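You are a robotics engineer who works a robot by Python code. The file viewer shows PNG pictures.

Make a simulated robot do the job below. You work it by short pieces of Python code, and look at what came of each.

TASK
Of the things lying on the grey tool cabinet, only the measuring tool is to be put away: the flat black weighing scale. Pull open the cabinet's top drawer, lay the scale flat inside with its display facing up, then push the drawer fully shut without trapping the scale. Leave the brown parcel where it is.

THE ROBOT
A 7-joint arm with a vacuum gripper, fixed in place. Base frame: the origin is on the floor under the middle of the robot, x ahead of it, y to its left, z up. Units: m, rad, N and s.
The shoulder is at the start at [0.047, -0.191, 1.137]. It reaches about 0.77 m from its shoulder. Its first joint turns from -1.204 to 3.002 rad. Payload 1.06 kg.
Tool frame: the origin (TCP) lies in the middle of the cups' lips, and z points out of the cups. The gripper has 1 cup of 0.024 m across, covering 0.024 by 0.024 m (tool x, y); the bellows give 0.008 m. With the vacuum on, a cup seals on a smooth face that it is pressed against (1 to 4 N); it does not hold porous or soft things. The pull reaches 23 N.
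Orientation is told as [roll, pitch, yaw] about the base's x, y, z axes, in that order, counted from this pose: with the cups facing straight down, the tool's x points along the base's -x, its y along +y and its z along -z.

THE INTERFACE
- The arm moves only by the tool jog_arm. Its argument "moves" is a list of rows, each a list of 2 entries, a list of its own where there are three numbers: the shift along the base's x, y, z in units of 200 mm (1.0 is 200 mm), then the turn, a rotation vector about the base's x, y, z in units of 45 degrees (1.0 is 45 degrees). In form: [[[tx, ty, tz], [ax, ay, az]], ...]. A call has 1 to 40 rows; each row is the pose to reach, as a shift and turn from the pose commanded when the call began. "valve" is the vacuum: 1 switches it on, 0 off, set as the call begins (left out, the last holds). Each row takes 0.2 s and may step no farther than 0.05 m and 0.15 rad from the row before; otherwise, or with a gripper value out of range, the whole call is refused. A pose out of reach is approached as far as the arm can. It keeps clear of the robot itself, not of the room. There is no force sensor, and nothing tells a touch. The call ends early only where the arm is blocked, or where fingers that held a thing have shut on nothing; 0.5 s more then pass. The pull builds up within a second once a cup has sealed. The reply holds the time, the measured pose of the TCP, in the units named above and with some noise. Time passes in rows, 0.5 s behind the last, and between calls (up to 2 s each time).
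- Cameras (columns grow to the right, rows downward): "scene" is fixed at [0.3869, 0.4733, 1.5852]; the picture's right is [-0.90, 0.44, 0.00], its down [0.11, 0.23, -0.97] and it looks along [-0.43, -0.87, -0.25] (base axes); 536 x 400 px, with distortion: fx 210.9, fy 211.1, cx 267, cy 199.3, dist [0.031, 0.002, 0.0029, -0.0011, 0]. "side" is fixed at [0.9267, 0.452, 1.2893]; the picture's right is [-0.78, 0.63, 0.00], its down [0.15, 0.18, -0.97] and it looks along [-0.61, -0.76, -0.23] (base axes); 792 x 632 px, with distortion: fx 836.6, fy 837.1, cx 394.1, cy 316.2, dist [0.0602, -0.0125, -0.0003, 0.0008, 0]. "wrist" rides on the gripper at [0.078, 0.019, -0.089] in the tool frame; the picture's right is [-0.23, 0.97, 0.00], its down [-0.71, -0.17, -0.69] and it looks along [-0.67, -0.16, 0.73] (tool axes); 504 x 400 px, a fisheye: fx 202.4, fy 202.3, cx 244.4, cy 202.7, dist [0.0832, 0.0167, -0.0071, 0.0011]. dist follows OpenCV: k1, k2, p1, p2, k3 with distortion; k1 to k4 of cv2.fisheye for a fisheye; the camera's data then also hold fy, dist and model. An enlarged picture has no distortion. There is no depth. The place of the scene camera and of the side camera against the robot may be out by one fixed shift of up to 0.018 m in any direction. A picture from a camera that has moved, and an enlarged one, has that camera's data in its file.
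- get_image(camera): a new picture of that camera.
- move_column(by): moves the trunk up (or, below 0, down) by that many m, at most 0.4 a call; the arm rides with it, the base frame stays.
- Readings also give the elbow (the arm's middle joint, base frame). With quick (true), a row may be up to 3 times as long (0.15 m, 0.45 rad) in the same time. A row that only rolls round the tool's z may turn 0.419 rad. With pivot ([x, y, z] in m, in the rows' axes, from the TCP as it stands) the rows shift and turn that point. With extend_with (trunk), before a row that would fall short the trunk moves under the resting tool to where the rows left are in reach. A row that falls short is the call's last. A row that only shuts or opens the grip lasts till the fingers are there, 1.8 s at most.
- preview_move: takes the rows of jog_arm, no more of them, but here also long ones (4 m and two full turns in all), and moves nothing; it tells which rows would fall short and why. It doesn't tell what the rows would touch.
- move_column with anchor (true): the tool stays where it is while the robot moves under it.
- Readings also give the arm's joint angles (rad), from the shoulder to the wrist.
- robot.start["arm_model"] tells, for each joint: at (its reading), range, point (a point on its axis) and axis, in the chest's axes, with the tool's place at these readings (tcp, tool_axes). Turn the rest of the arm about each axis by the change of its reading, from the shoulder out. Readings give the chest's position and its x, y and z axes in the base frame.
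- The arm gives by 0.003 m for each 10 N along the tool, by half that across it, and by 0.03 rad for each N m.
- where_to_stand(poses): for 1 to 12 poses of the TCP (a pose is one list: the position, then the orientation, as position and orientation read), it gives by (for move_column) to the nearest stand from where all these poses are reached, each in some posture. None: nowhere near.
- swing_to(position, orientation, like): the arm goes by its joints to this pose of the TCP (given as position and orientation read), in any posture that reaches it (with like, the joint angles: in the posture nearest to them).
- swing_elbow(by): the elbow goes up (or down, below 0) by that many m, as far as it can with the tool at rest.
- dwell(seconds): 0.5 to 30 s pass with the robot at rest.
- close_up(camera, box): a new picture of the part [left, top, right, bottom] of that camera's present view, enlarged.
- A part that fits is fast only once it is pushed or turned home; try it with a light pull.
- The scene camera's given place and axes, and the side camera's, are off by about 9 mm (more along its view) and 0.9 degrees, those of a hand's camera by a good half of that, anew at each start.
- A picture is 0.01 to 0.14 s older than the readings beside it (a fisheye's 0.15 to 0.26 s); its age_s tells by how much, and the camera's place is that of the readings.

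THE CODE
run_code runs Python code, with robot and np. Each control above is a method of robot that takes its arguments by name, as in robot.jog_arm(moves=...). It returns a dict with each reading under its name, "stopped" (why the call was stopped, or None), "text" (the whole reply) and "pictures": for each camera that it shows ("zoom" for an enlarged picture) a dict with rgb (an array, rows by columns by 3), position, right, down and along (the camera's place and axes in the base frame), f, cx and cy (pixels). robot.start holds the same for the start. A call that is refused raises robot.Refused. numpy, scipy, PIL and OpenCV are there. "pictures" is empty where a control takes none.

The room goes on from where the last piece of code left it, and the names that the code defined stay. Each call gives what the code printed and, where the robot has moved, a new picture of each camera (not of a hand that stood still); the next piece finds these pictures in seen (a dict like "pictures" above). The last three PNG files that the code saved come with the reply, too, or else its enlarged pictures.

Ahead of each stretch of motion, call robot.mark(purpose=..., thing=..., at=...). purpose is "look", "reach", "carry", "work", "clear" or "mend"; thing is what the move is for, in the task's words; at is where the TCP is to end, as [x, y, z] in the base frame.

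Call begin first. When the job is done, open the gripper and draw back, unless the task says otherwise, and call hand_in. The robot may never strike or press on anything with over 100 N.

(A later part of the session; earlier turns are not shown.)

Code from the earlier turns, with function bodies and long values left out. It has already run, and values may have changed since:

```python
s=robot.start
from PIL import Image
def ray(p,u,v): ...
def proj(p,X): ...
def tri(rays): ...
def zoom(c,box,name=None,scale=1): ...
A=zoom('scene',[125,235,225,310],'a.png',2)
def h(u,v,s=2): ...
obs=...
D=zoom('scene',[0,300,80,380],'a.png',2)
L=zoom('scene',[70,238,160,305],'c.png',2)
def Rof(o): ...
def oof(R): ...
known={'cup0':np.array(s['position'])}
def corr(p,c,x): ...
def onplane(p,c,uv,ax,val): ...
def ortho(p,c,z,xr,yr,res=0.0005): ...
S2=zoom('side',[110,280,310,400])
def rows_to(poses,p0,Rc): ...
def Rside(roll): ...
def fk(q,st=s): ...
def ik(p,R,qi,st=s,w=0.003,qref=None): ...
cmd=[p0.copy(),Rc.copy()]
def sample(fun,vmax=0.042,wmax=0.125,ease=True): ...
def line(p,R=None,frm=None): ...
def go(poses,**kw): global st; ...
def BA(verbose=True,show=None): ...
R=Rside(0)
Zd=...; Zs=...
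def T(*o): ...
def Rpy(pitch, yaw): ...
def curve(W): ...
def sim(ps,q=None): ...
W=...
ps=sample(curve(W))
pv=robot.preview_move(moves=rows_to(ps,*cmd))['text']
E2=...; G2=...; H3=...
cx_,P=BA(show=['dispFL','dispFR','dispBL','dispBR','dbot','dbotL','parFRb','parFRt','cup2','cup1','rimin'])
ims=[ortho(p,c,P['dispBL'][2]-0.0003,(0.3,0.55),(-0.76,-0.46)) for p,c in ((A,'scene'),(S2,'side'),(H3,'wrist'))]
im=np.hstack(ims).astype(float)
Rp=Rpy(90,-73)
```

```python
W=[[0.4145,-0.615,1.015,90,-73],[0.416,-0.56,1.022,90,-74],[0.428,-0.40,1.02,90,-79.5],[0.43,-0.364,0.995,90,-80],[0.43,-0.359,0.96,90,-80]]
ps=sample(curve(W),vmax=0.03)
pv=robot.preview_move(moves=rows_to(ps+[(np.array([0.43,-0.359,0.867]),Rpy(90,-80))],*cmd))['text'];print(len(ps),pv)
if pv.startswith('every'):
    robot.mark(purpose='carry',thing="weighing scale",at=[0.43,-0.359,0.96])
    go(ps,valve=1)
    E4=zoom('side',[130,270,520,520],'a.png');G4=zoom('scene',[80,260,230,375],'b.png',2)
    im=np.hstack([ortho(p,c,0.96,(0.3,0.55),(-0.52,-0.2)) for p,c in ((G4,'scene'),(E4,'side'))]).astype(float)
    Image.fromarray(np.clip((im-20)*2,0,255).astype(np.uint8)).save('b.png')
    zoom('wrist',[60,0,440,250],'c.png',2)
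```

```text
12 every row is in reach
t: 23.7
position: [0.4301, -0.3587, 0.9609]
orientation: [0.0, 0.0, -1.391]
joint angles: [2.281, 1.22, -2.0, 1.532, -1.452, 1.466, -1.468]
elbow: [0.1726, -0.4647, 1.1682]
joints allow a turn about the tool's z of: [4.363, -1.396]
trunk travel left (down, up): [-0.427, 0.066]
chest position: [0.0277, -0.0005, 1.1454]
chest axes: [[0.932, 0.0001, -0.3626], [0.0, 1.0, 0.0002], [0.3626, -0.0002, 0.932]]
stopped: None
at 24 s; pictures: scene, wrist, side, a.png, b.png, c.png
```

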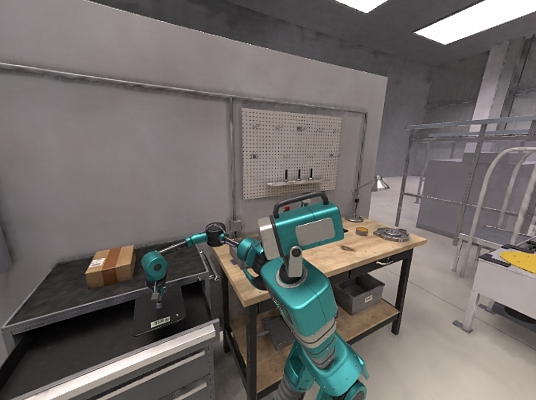

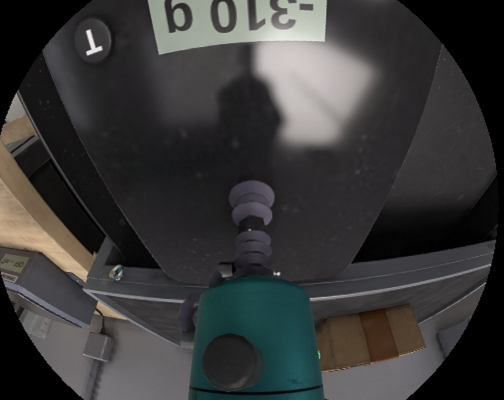

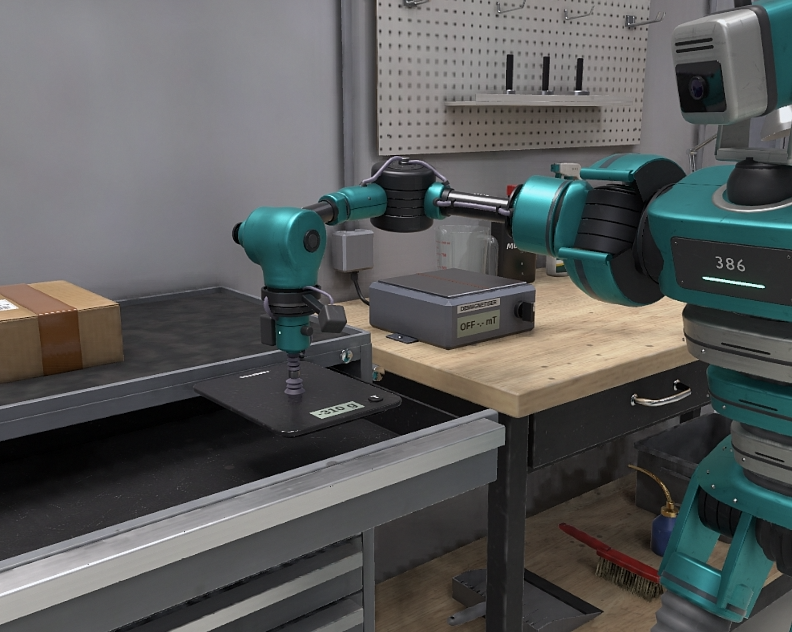

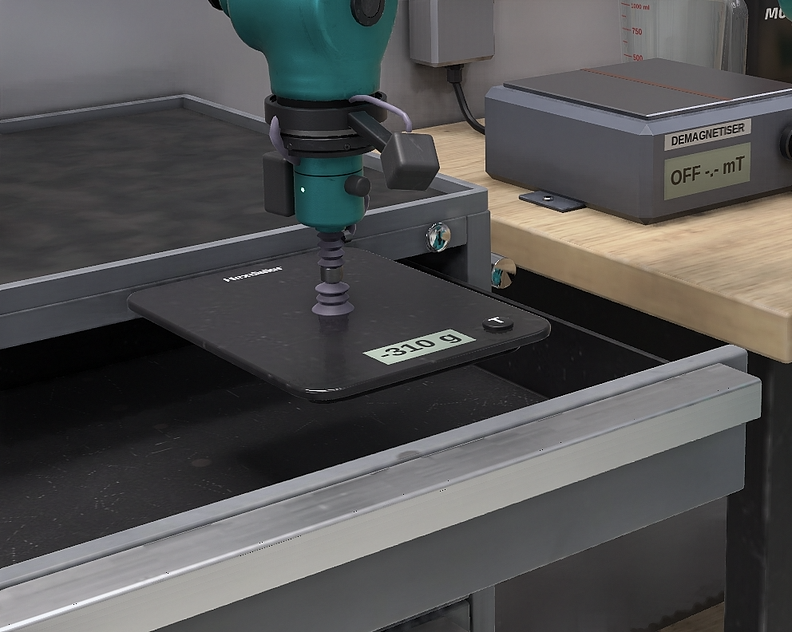

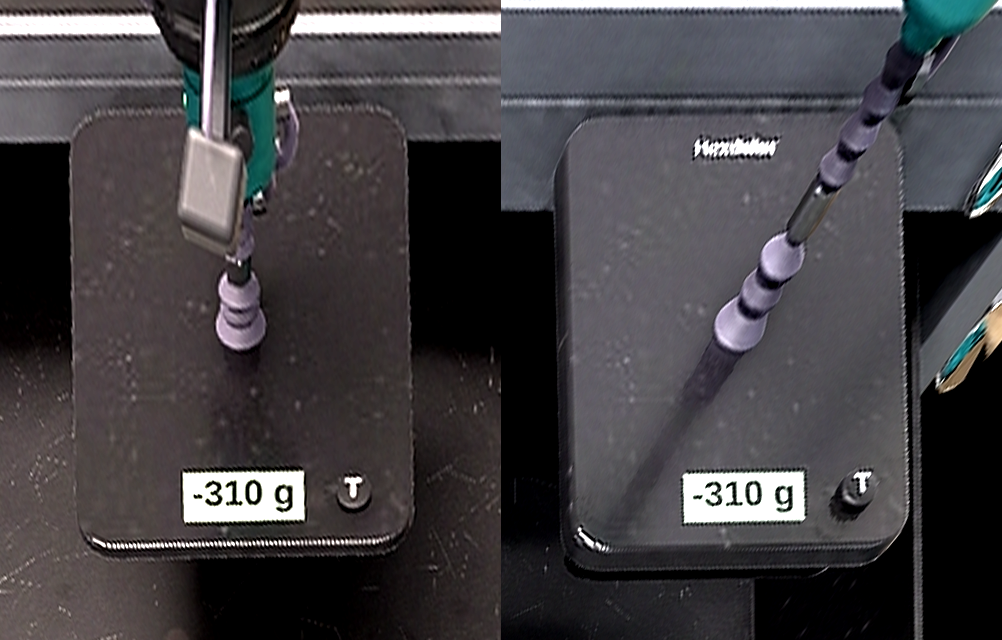

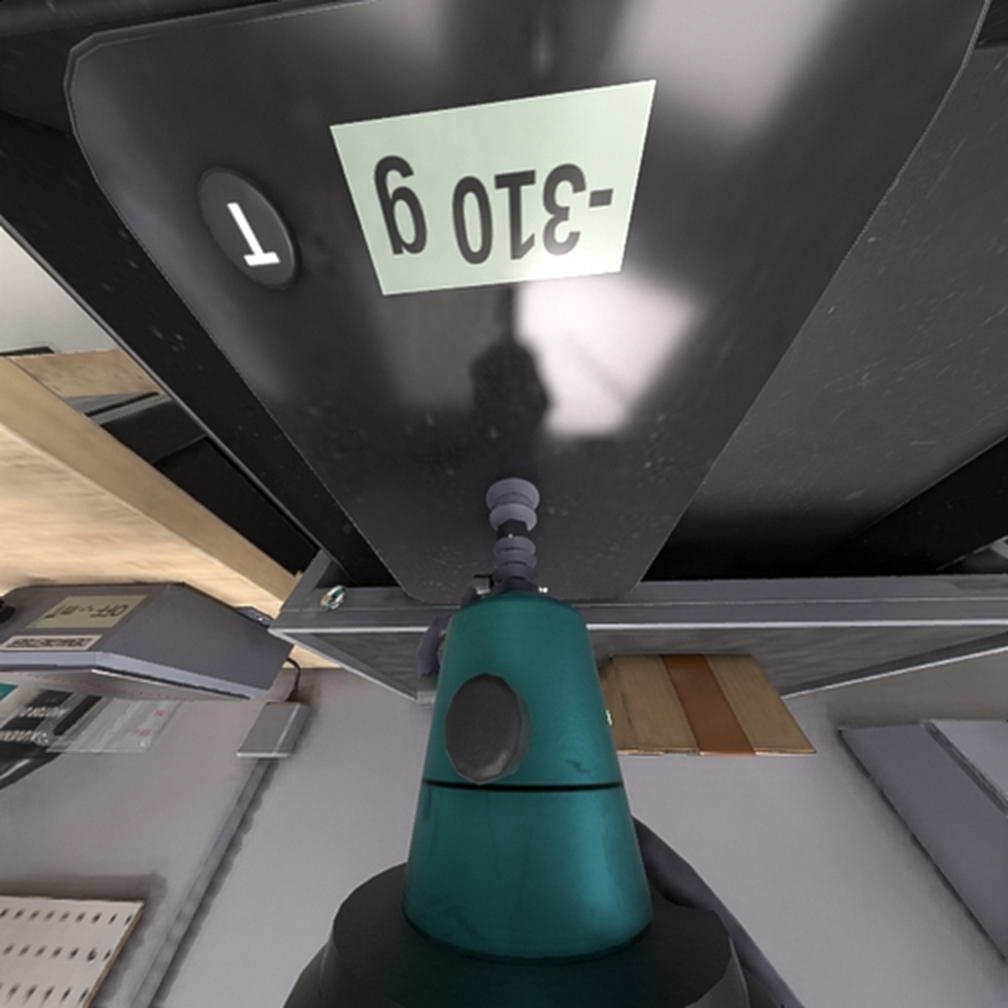

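```python
Rq=Rpy(90,-80)
robot.mark(purpose='carry',thing="weighing scale",at=[0.43,-0.359,0.8675])
go([(np.array([0.43,-0.359,z]),Rq) for z in (0.952,0.936,0.916,0.897,0.883,0.875,0.8705,0.8675)],valve=1)
G5=zoom('scene',[110,280,220,362],'b.png',2);zoom('wrist',[110,0,400,290],'c.png',1);
```

```text
t: 25.4
position: [0.4298, -0.3598, 0.8702]
orientation: [0.001, 0.0, -1.391]
joint angles: [2.098, 1.176, -2.077, 1.48, -1.473, 1.218, -1.48]
elbow: [0.1853, -0.4583, 1.1484]
joints allow a turn about the tool's z of: [4.538, -1.396]
trunk travel left (down, up): [-0.427, 0.066]
chest position: [0.0265, 0.0007, 1.1458]
chest axes: [[0.933, -0.0001, -0.3599], [0.0, 1.0, -0.0001], [0.3599, 0.0001, 0.933]]
stopped: None
at 25 s; pictures: scene, wrist, side, b.png, c.png
```

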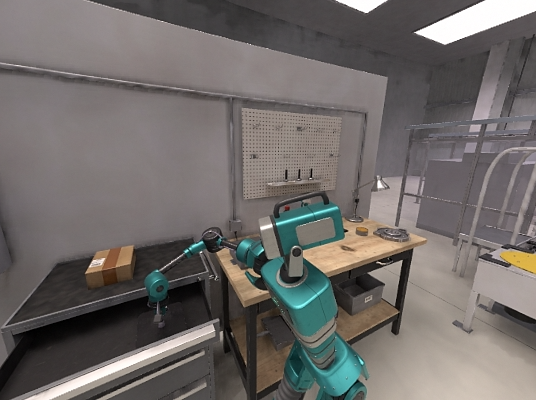

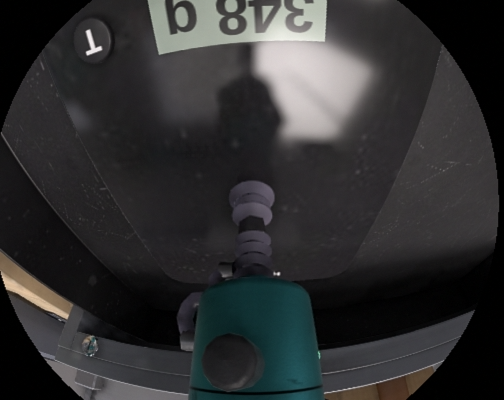

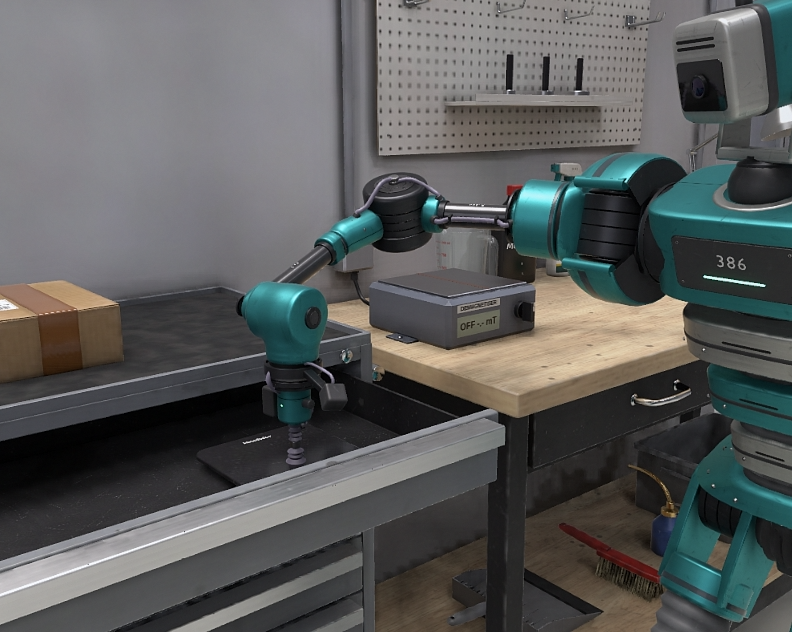

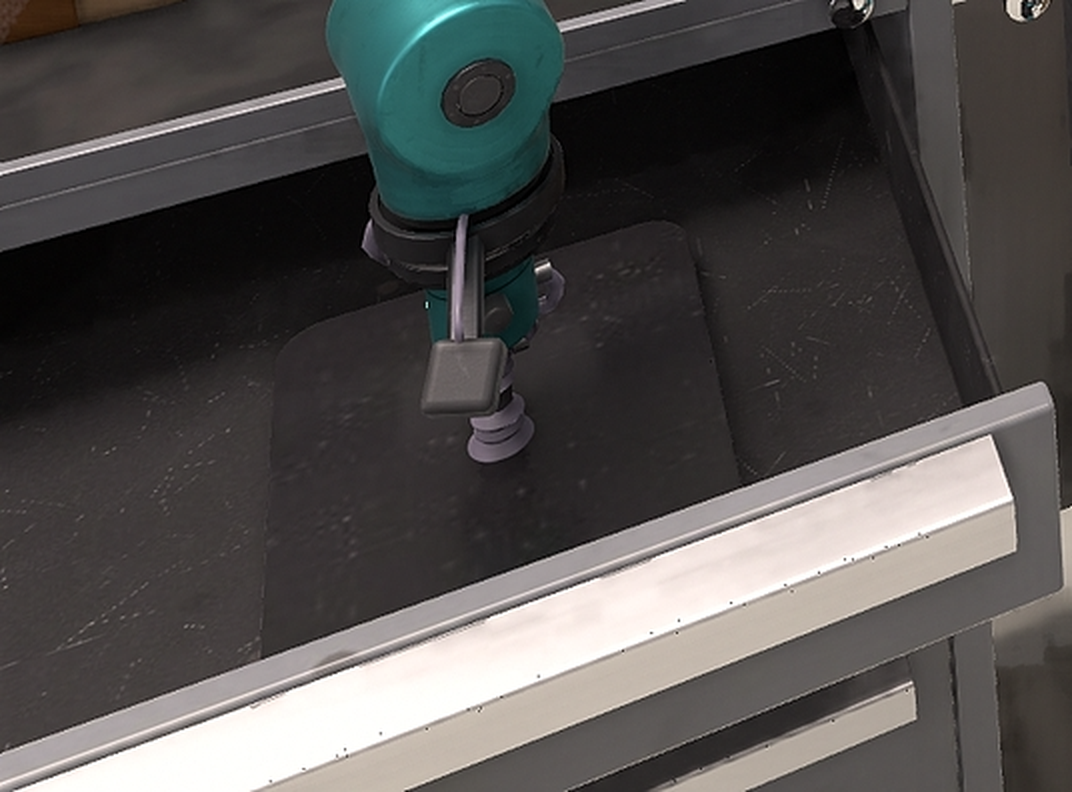

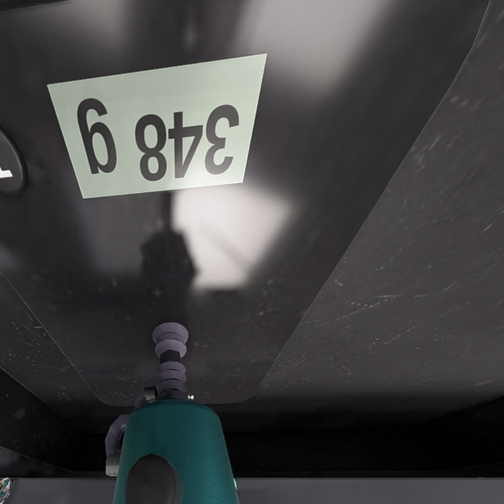

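```python
robot.mark(purpose='clear',thing="weighing scale",at=[0.432,-0.352,0.96])
go([(np.array(p),Rq) for p in ([0.43,-0.359,0.868],[0.43,-0.359,0.869],[0.43,-0.359,0.871],[0.43,-0.359,0.882],[0.43,-0.359,0.905],[0.43,-0.358,0.935],[0.432,-0.352,0.96])],valve=0)
W=[[0.432,-0.352,0.96,90,-80],[0.45,-0.29,0.995,77,-55],[0.485,-0.16,0.98,48,-20],[0.505,-0.136,0.915,30,-6],[0.518,-0.163,0.873,12,0],[0.52,-0.198,0.871,0,0]]
ps=sample(curve(W));qa=sim(ps)
print(len(ps),robot.preview_move(moves=rows_to(ps+[(np.array([0.52,-0.495,0.871]),R)],*cmd))['text'])
```

```text
t: 27.7
position: [0.4312, -0.3527, 0.959]
orientation: [0.002, 0.0, -1.4]
joint angles: [2.253, 1.208, -1.976, 1.536, -1.457, 1.463, -1.442]
elbow: [0.176, -0.4642, 1.1673]
joints allow a turn about the tool's z of: [4.363, -1.571]
trunk travel left (down, up): [-0.427, 0.066]
chest position: [0.027, 0.0006, 1.1456]
chest axes: [[0.9326, 0.0, -0.3608], [0.0, 1.0, 0.0], [0.3608, 0.0, 0.9326]]
stopped: None
[ 0.433 -0.347  0.964] [ 2.26  1.19 -1.97  1.54 -1.46  1.48 -1.46] 0.0 [ 0.18  -0.46   1.171]
[ 0.436 -0.338  0.972] [ 2.28  1.15 -1.97  1.55 -1.48  1.51 -1.49] 0.0 [ 0.188 -0.456  1.177]
[ 0.441 -0.323  0.983] [ 2.3   1.09 -1.97  1.56 -1.5   1.55 -1.54] 0.0 [ 0.201 -0.447  1.186]
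[ 0.445 -0.307  0.992] [ 2.32  1.03 -1.97  1.57 -1.52  1.58 -1.58] 0.0 [ 0.216 -0.435  1.194]
[ 0.45  -0.29   0.995] [ 2.32  0.95 -1.97  1.57 -1.54  1.61 -1.62] 0.0 [ 0.232 -0.421  1.201]
[ 0.455 -0.27   0.995] [ 2.32  0.86 -1.98  1.56 -1.56  1.64 -1.65] 0.0 [ 0.25  -0.403  1.208]
[ 0.46  -0.247  0.994] [ 2.31  0.76 -1.99  1.54 -1.58  1.67 -1.68] 0.0 [ 0.27  -0.38   1.213]
[ 0.466 -0.224  0.992] [ 2.3   0.65 -2.    1.5  -1.59  1.7  -1.72] 0.0 [ 0.289 -0.353  1.217]
[ 0.471 -0.201  0.989] [ 2.28  0.54 -2.02  1.45 -1.6   1.74 -1.76] 0.0 [ 0.306 -0.324  1.218]
[ 0.477 -0.181  0.986] [ 2.26  0.43 -2.03  1.38 -1.61  1.79 -1.82] 0.0 [ 0.32  -0.293  1.217]
[ 0.483 -0.165  0.982] [ 2.24  0.33 -2.06  1.31 -1.63  1.83 -1.9 ] 0.0 [ 0.33  -0.263  1.213]
[ 0.489 -0.154  0.974] [ 2.21  0.23 -2.09  1.22 -1.65  1.86 -1.98] 0.0 [ 0.338 -0.236  1.206]
[ 0.495 -0.144  0.953] [ 2.15  0.13 -2.14  1.12 -1.69  1.88 -2.07] 0.0 [ 0.344 -0.207  1.188]
[ 0.501 -0.137  0.928] [ 2.08  0.03 -2.19  0.99 -1.74  1.9  -2.16] 0.0 [ 0.347 -0.178  1.163]
[ 0.507 -0.137  0.908] [ 2.   -0.06 -2.26  0.85 -1.79  1.92 -2.26] 0.0 [ 0.346 -0.152  1.138]
[ 0.513 -0.145  0.888] [ 1.91 -0.12 -2.33  0.7  -1.85  1.93 -2.36] 0.0 [ 0.342 -0.133  1.11 ]
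[ 0.517 -0.159  0.875] [ 1.82 -0.18 -2.4   0.55 -1.92  1.95 -2.45] 0.0 [ 0.334 -0.118  1.082]
[ 0.519 -0.175  0.872] [ 1.75 -0.21 -2.48  0.46 -1.99  1.97 -2.51] 0.0 [ 0.328 -0.112  1.062]
[ 0.52  -0.19   0.871] [ 1.72 -0.21 -2.52  0.41 -2.03  1.98 -2.54] 0.0 [ 0.325 -0.112  1.051]
[ 0.52  -0.198  0.871] [ 1.7  -0.21 -2.55  0.39 -2.06  1.98 -2.55] 0.0 [ 0.323 -0.114  1.045]
20 every row is in reach
at 28 s; pictures: scene, wrist, side
```

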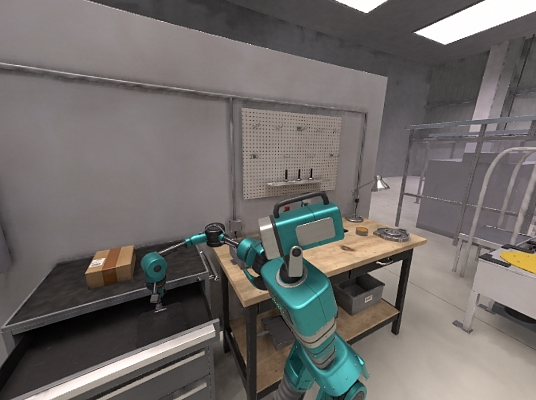

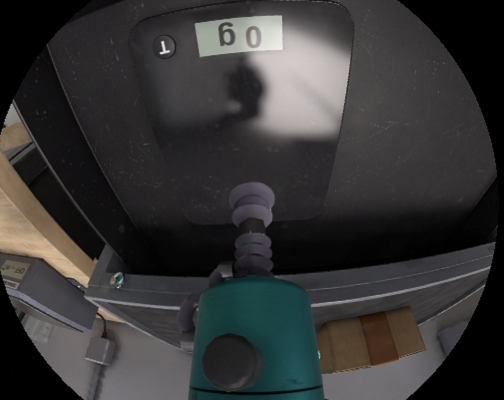

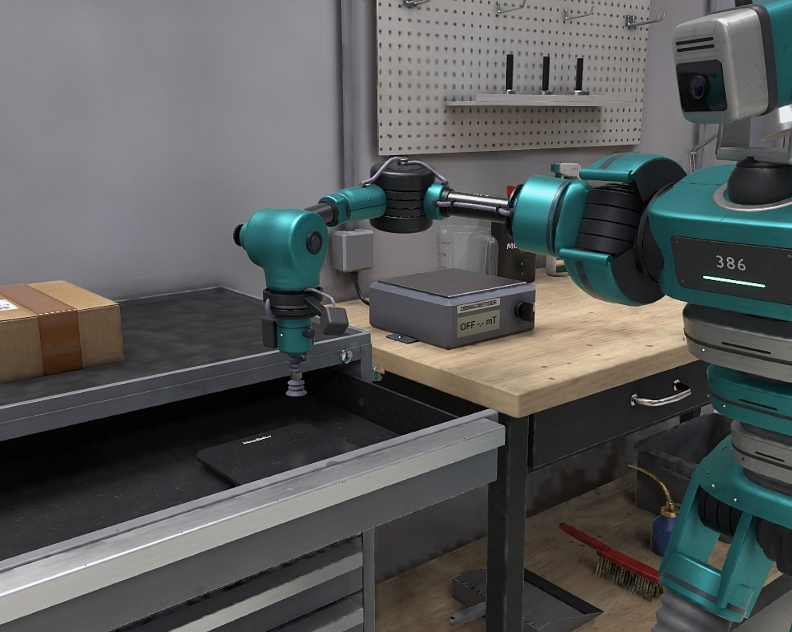

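```python
robot.mark(purpose='reach',thing="cabinet's top drawer",at=[0.52,-0.198,0.871])
go(ps,valve=0)
if st['stopped'] is None and np.linalg.norm(np.array(st['position'])-cmd[0])<0.006 and st['elbow'][2]>1.02:
    robot.mark(purpose='work',thing="cabinet's top drawer",at=[0.52,-0.496,0.871])
    ys=[-0.204,-0.210,-0.217,-0.228]+list(np.linspace(-0.243,-0.462,14))+[-0.475,-0.484,-0.490,-0.4935,-0.496]
    go([(np.array([0.52,y,0.871]),R) for y in ys],valve=0)
    B2=zoom('side',[260,300,400,412],'b.png');D2=zoom('scene',[0,300,80,380],'a.png',2)
```

```text
t: 32.0
position: [0.5189, -0.1977, 0.8704]
orientation: [-1.569, 0.003, 0.0]
joint angles: [1.702, -0.18, -2.436, 0.433, -2.162, 2.014, -2.539]
elbow: [0.3263, -0.1195, 1.045]
joints allow a turn about the tool's z of: [5.411, -0.349]
trunk travel left (down, up): [-0.427, 0.066]
chest position: [0.0284, 0.0, 1.1445]
chest axes: [[0.9317, 0.0, -0.3633], [0.0, 1.0, 0.0], [0.3633, 0.0, 0.9317]]
stopped: None
t: 36.9
position: [0.5187, -0.4954, 0.8715]
orientation: [-1.567, 0.001, 0.003]
joint angles: [1.78, 0.45, -2.388, 0.684, -2.423, 1.62, -2.501]
elbow: [0.3203, -0.3055, 1.0739]
joints allow a turn about the tool's z of: [5.585, -0.524]
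trunk travel left (down, up): [-0.427, 0.066]
chest position: [0.0282, 0.0003, 1.1445]
chest axes: [[0.9318, -0.0001, -0.363], [0.0, 1.0, -0.0003], [0.363, 0.0003, 0.9318]]
stopped: None
at 37 s; pictures: scene, wrist, side, b.png, a.png
```

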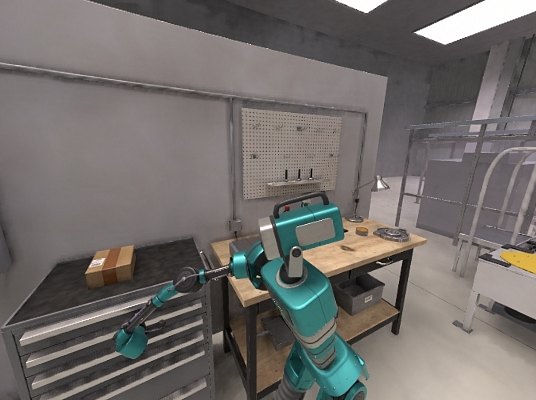

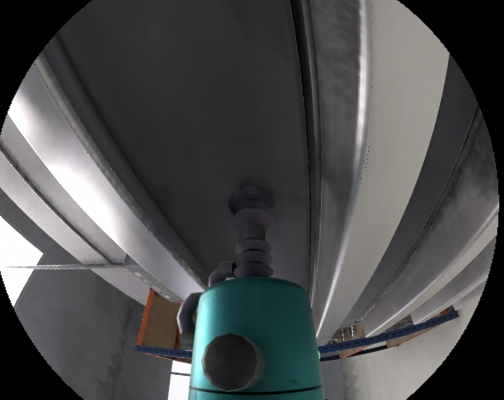

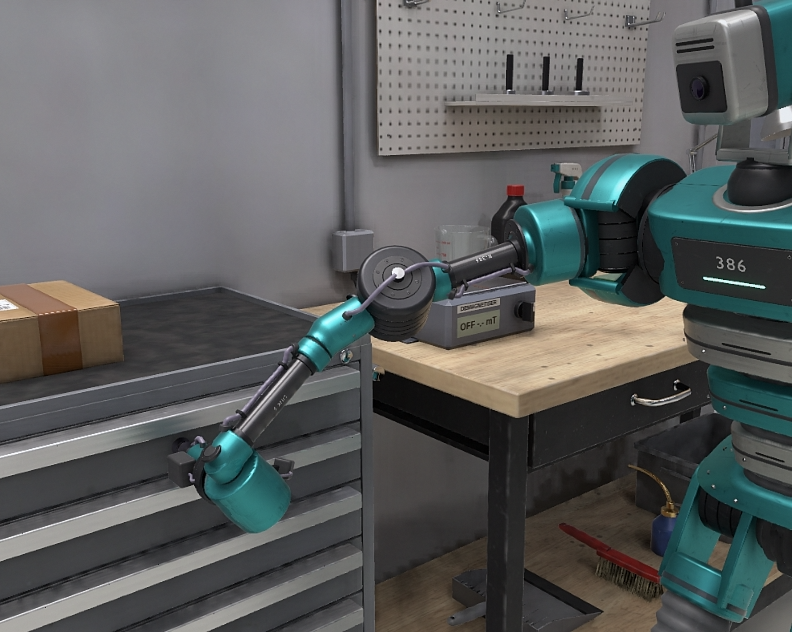

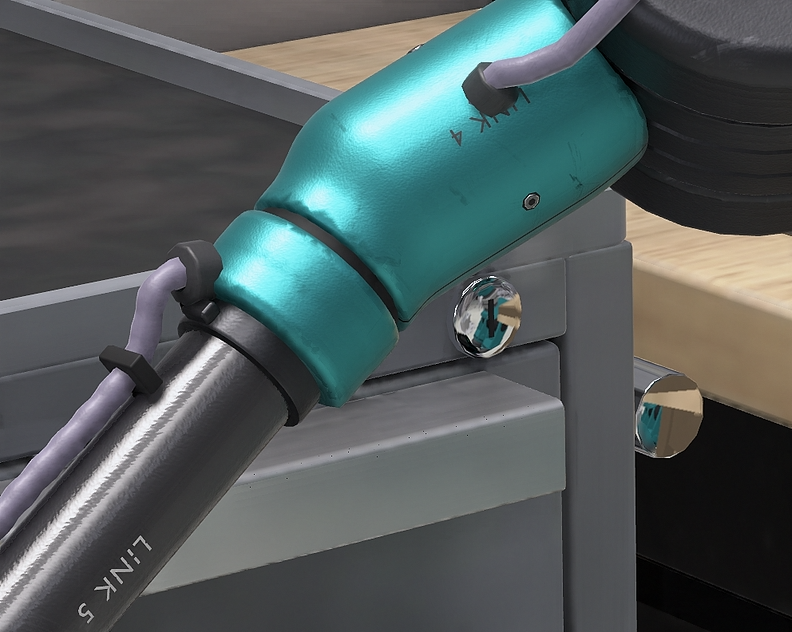

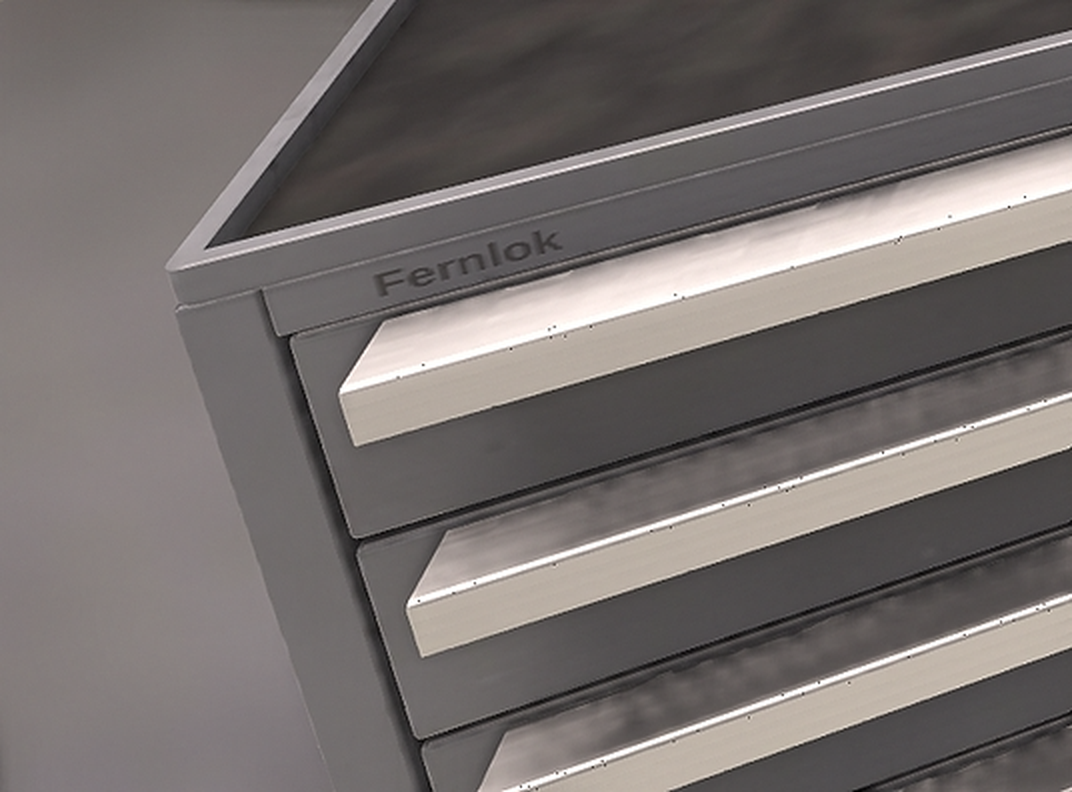

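```python
tgt=[0.52,-0.33,0.871]
robot.mark(purpose='clear',thing="cabinet's top drawer",at=tgt)
go(sample(line(tgt)),valve=0)
B3=zoom('side',[260,300,400,412],'b.png');D3=zoom('scene',[0,300,80,380]);L3=zoom('scene',[70,238,160,305])
Image.fromarray(np.vstack([np.hstack([D['rgb'],D3['rgb']]),np.hstack([L['rgb'],L3['rgb']])]).astype(np.uint8)).save('a.png')
```

```text
t: 38.5
position: [0.5203, -0.3302, 0.8714]
orientation: [-1.567, 0.001, 0.001]
joint angles: [1.794, 0.192, -2.339, 0.778, -2.32, 1.936, -2.443]
elbow: [0.3414, -0.2281, 1.0729]
joints allow a turn about the tool's z of: [5.411, -0.524]
trunk travel left (down, up): [-0.427, 0.066]
chest position: [0.0285, -0.0001, 1.1445]
chest axes: [[0.9317, 0.0001, -0.3632], [0.0, 1.0, 0.0001], [0.3632, -0.0001, 0.9317]]
stopped: None
at 38 s; pictures: scene, wrist, side, b.png, a.png
```

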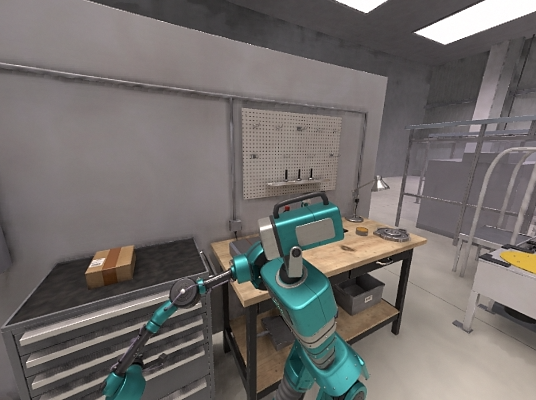

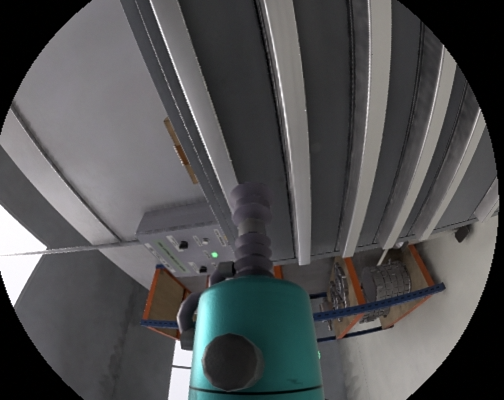

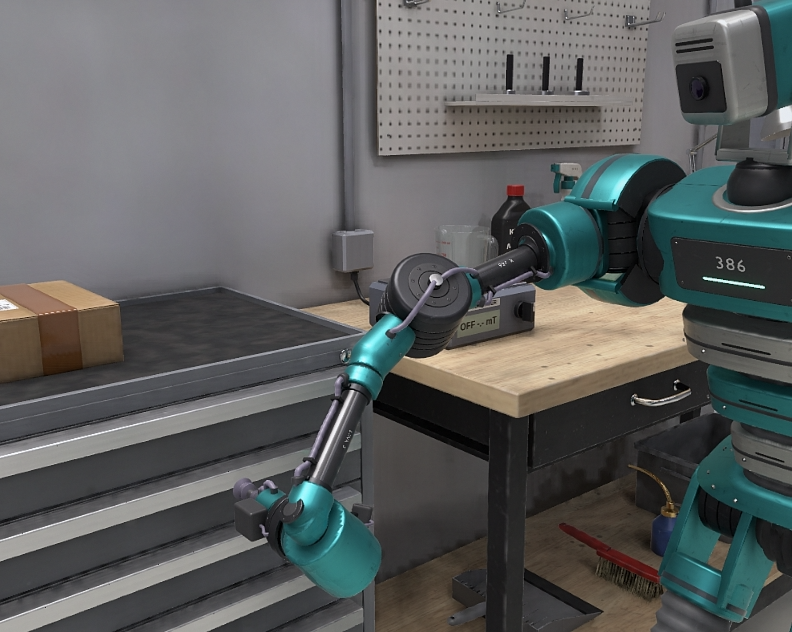

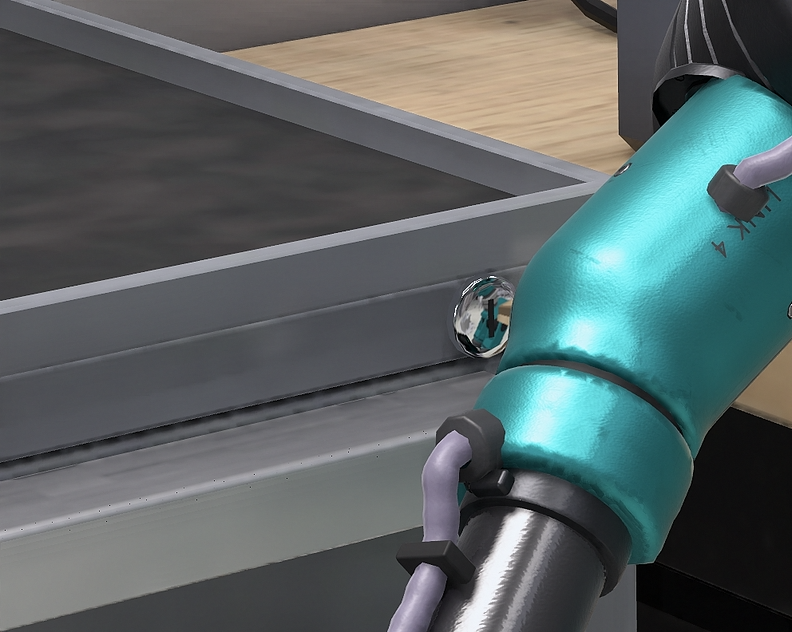

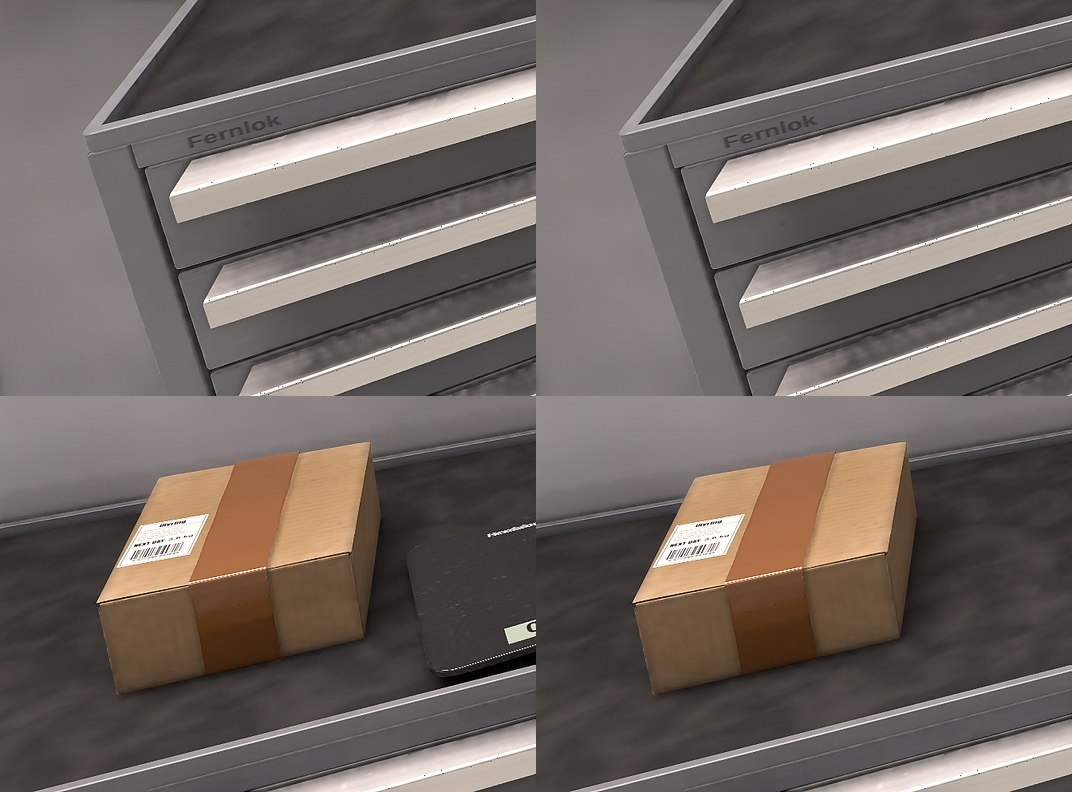

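Request:
hand_in()

```text
Handed in.
```

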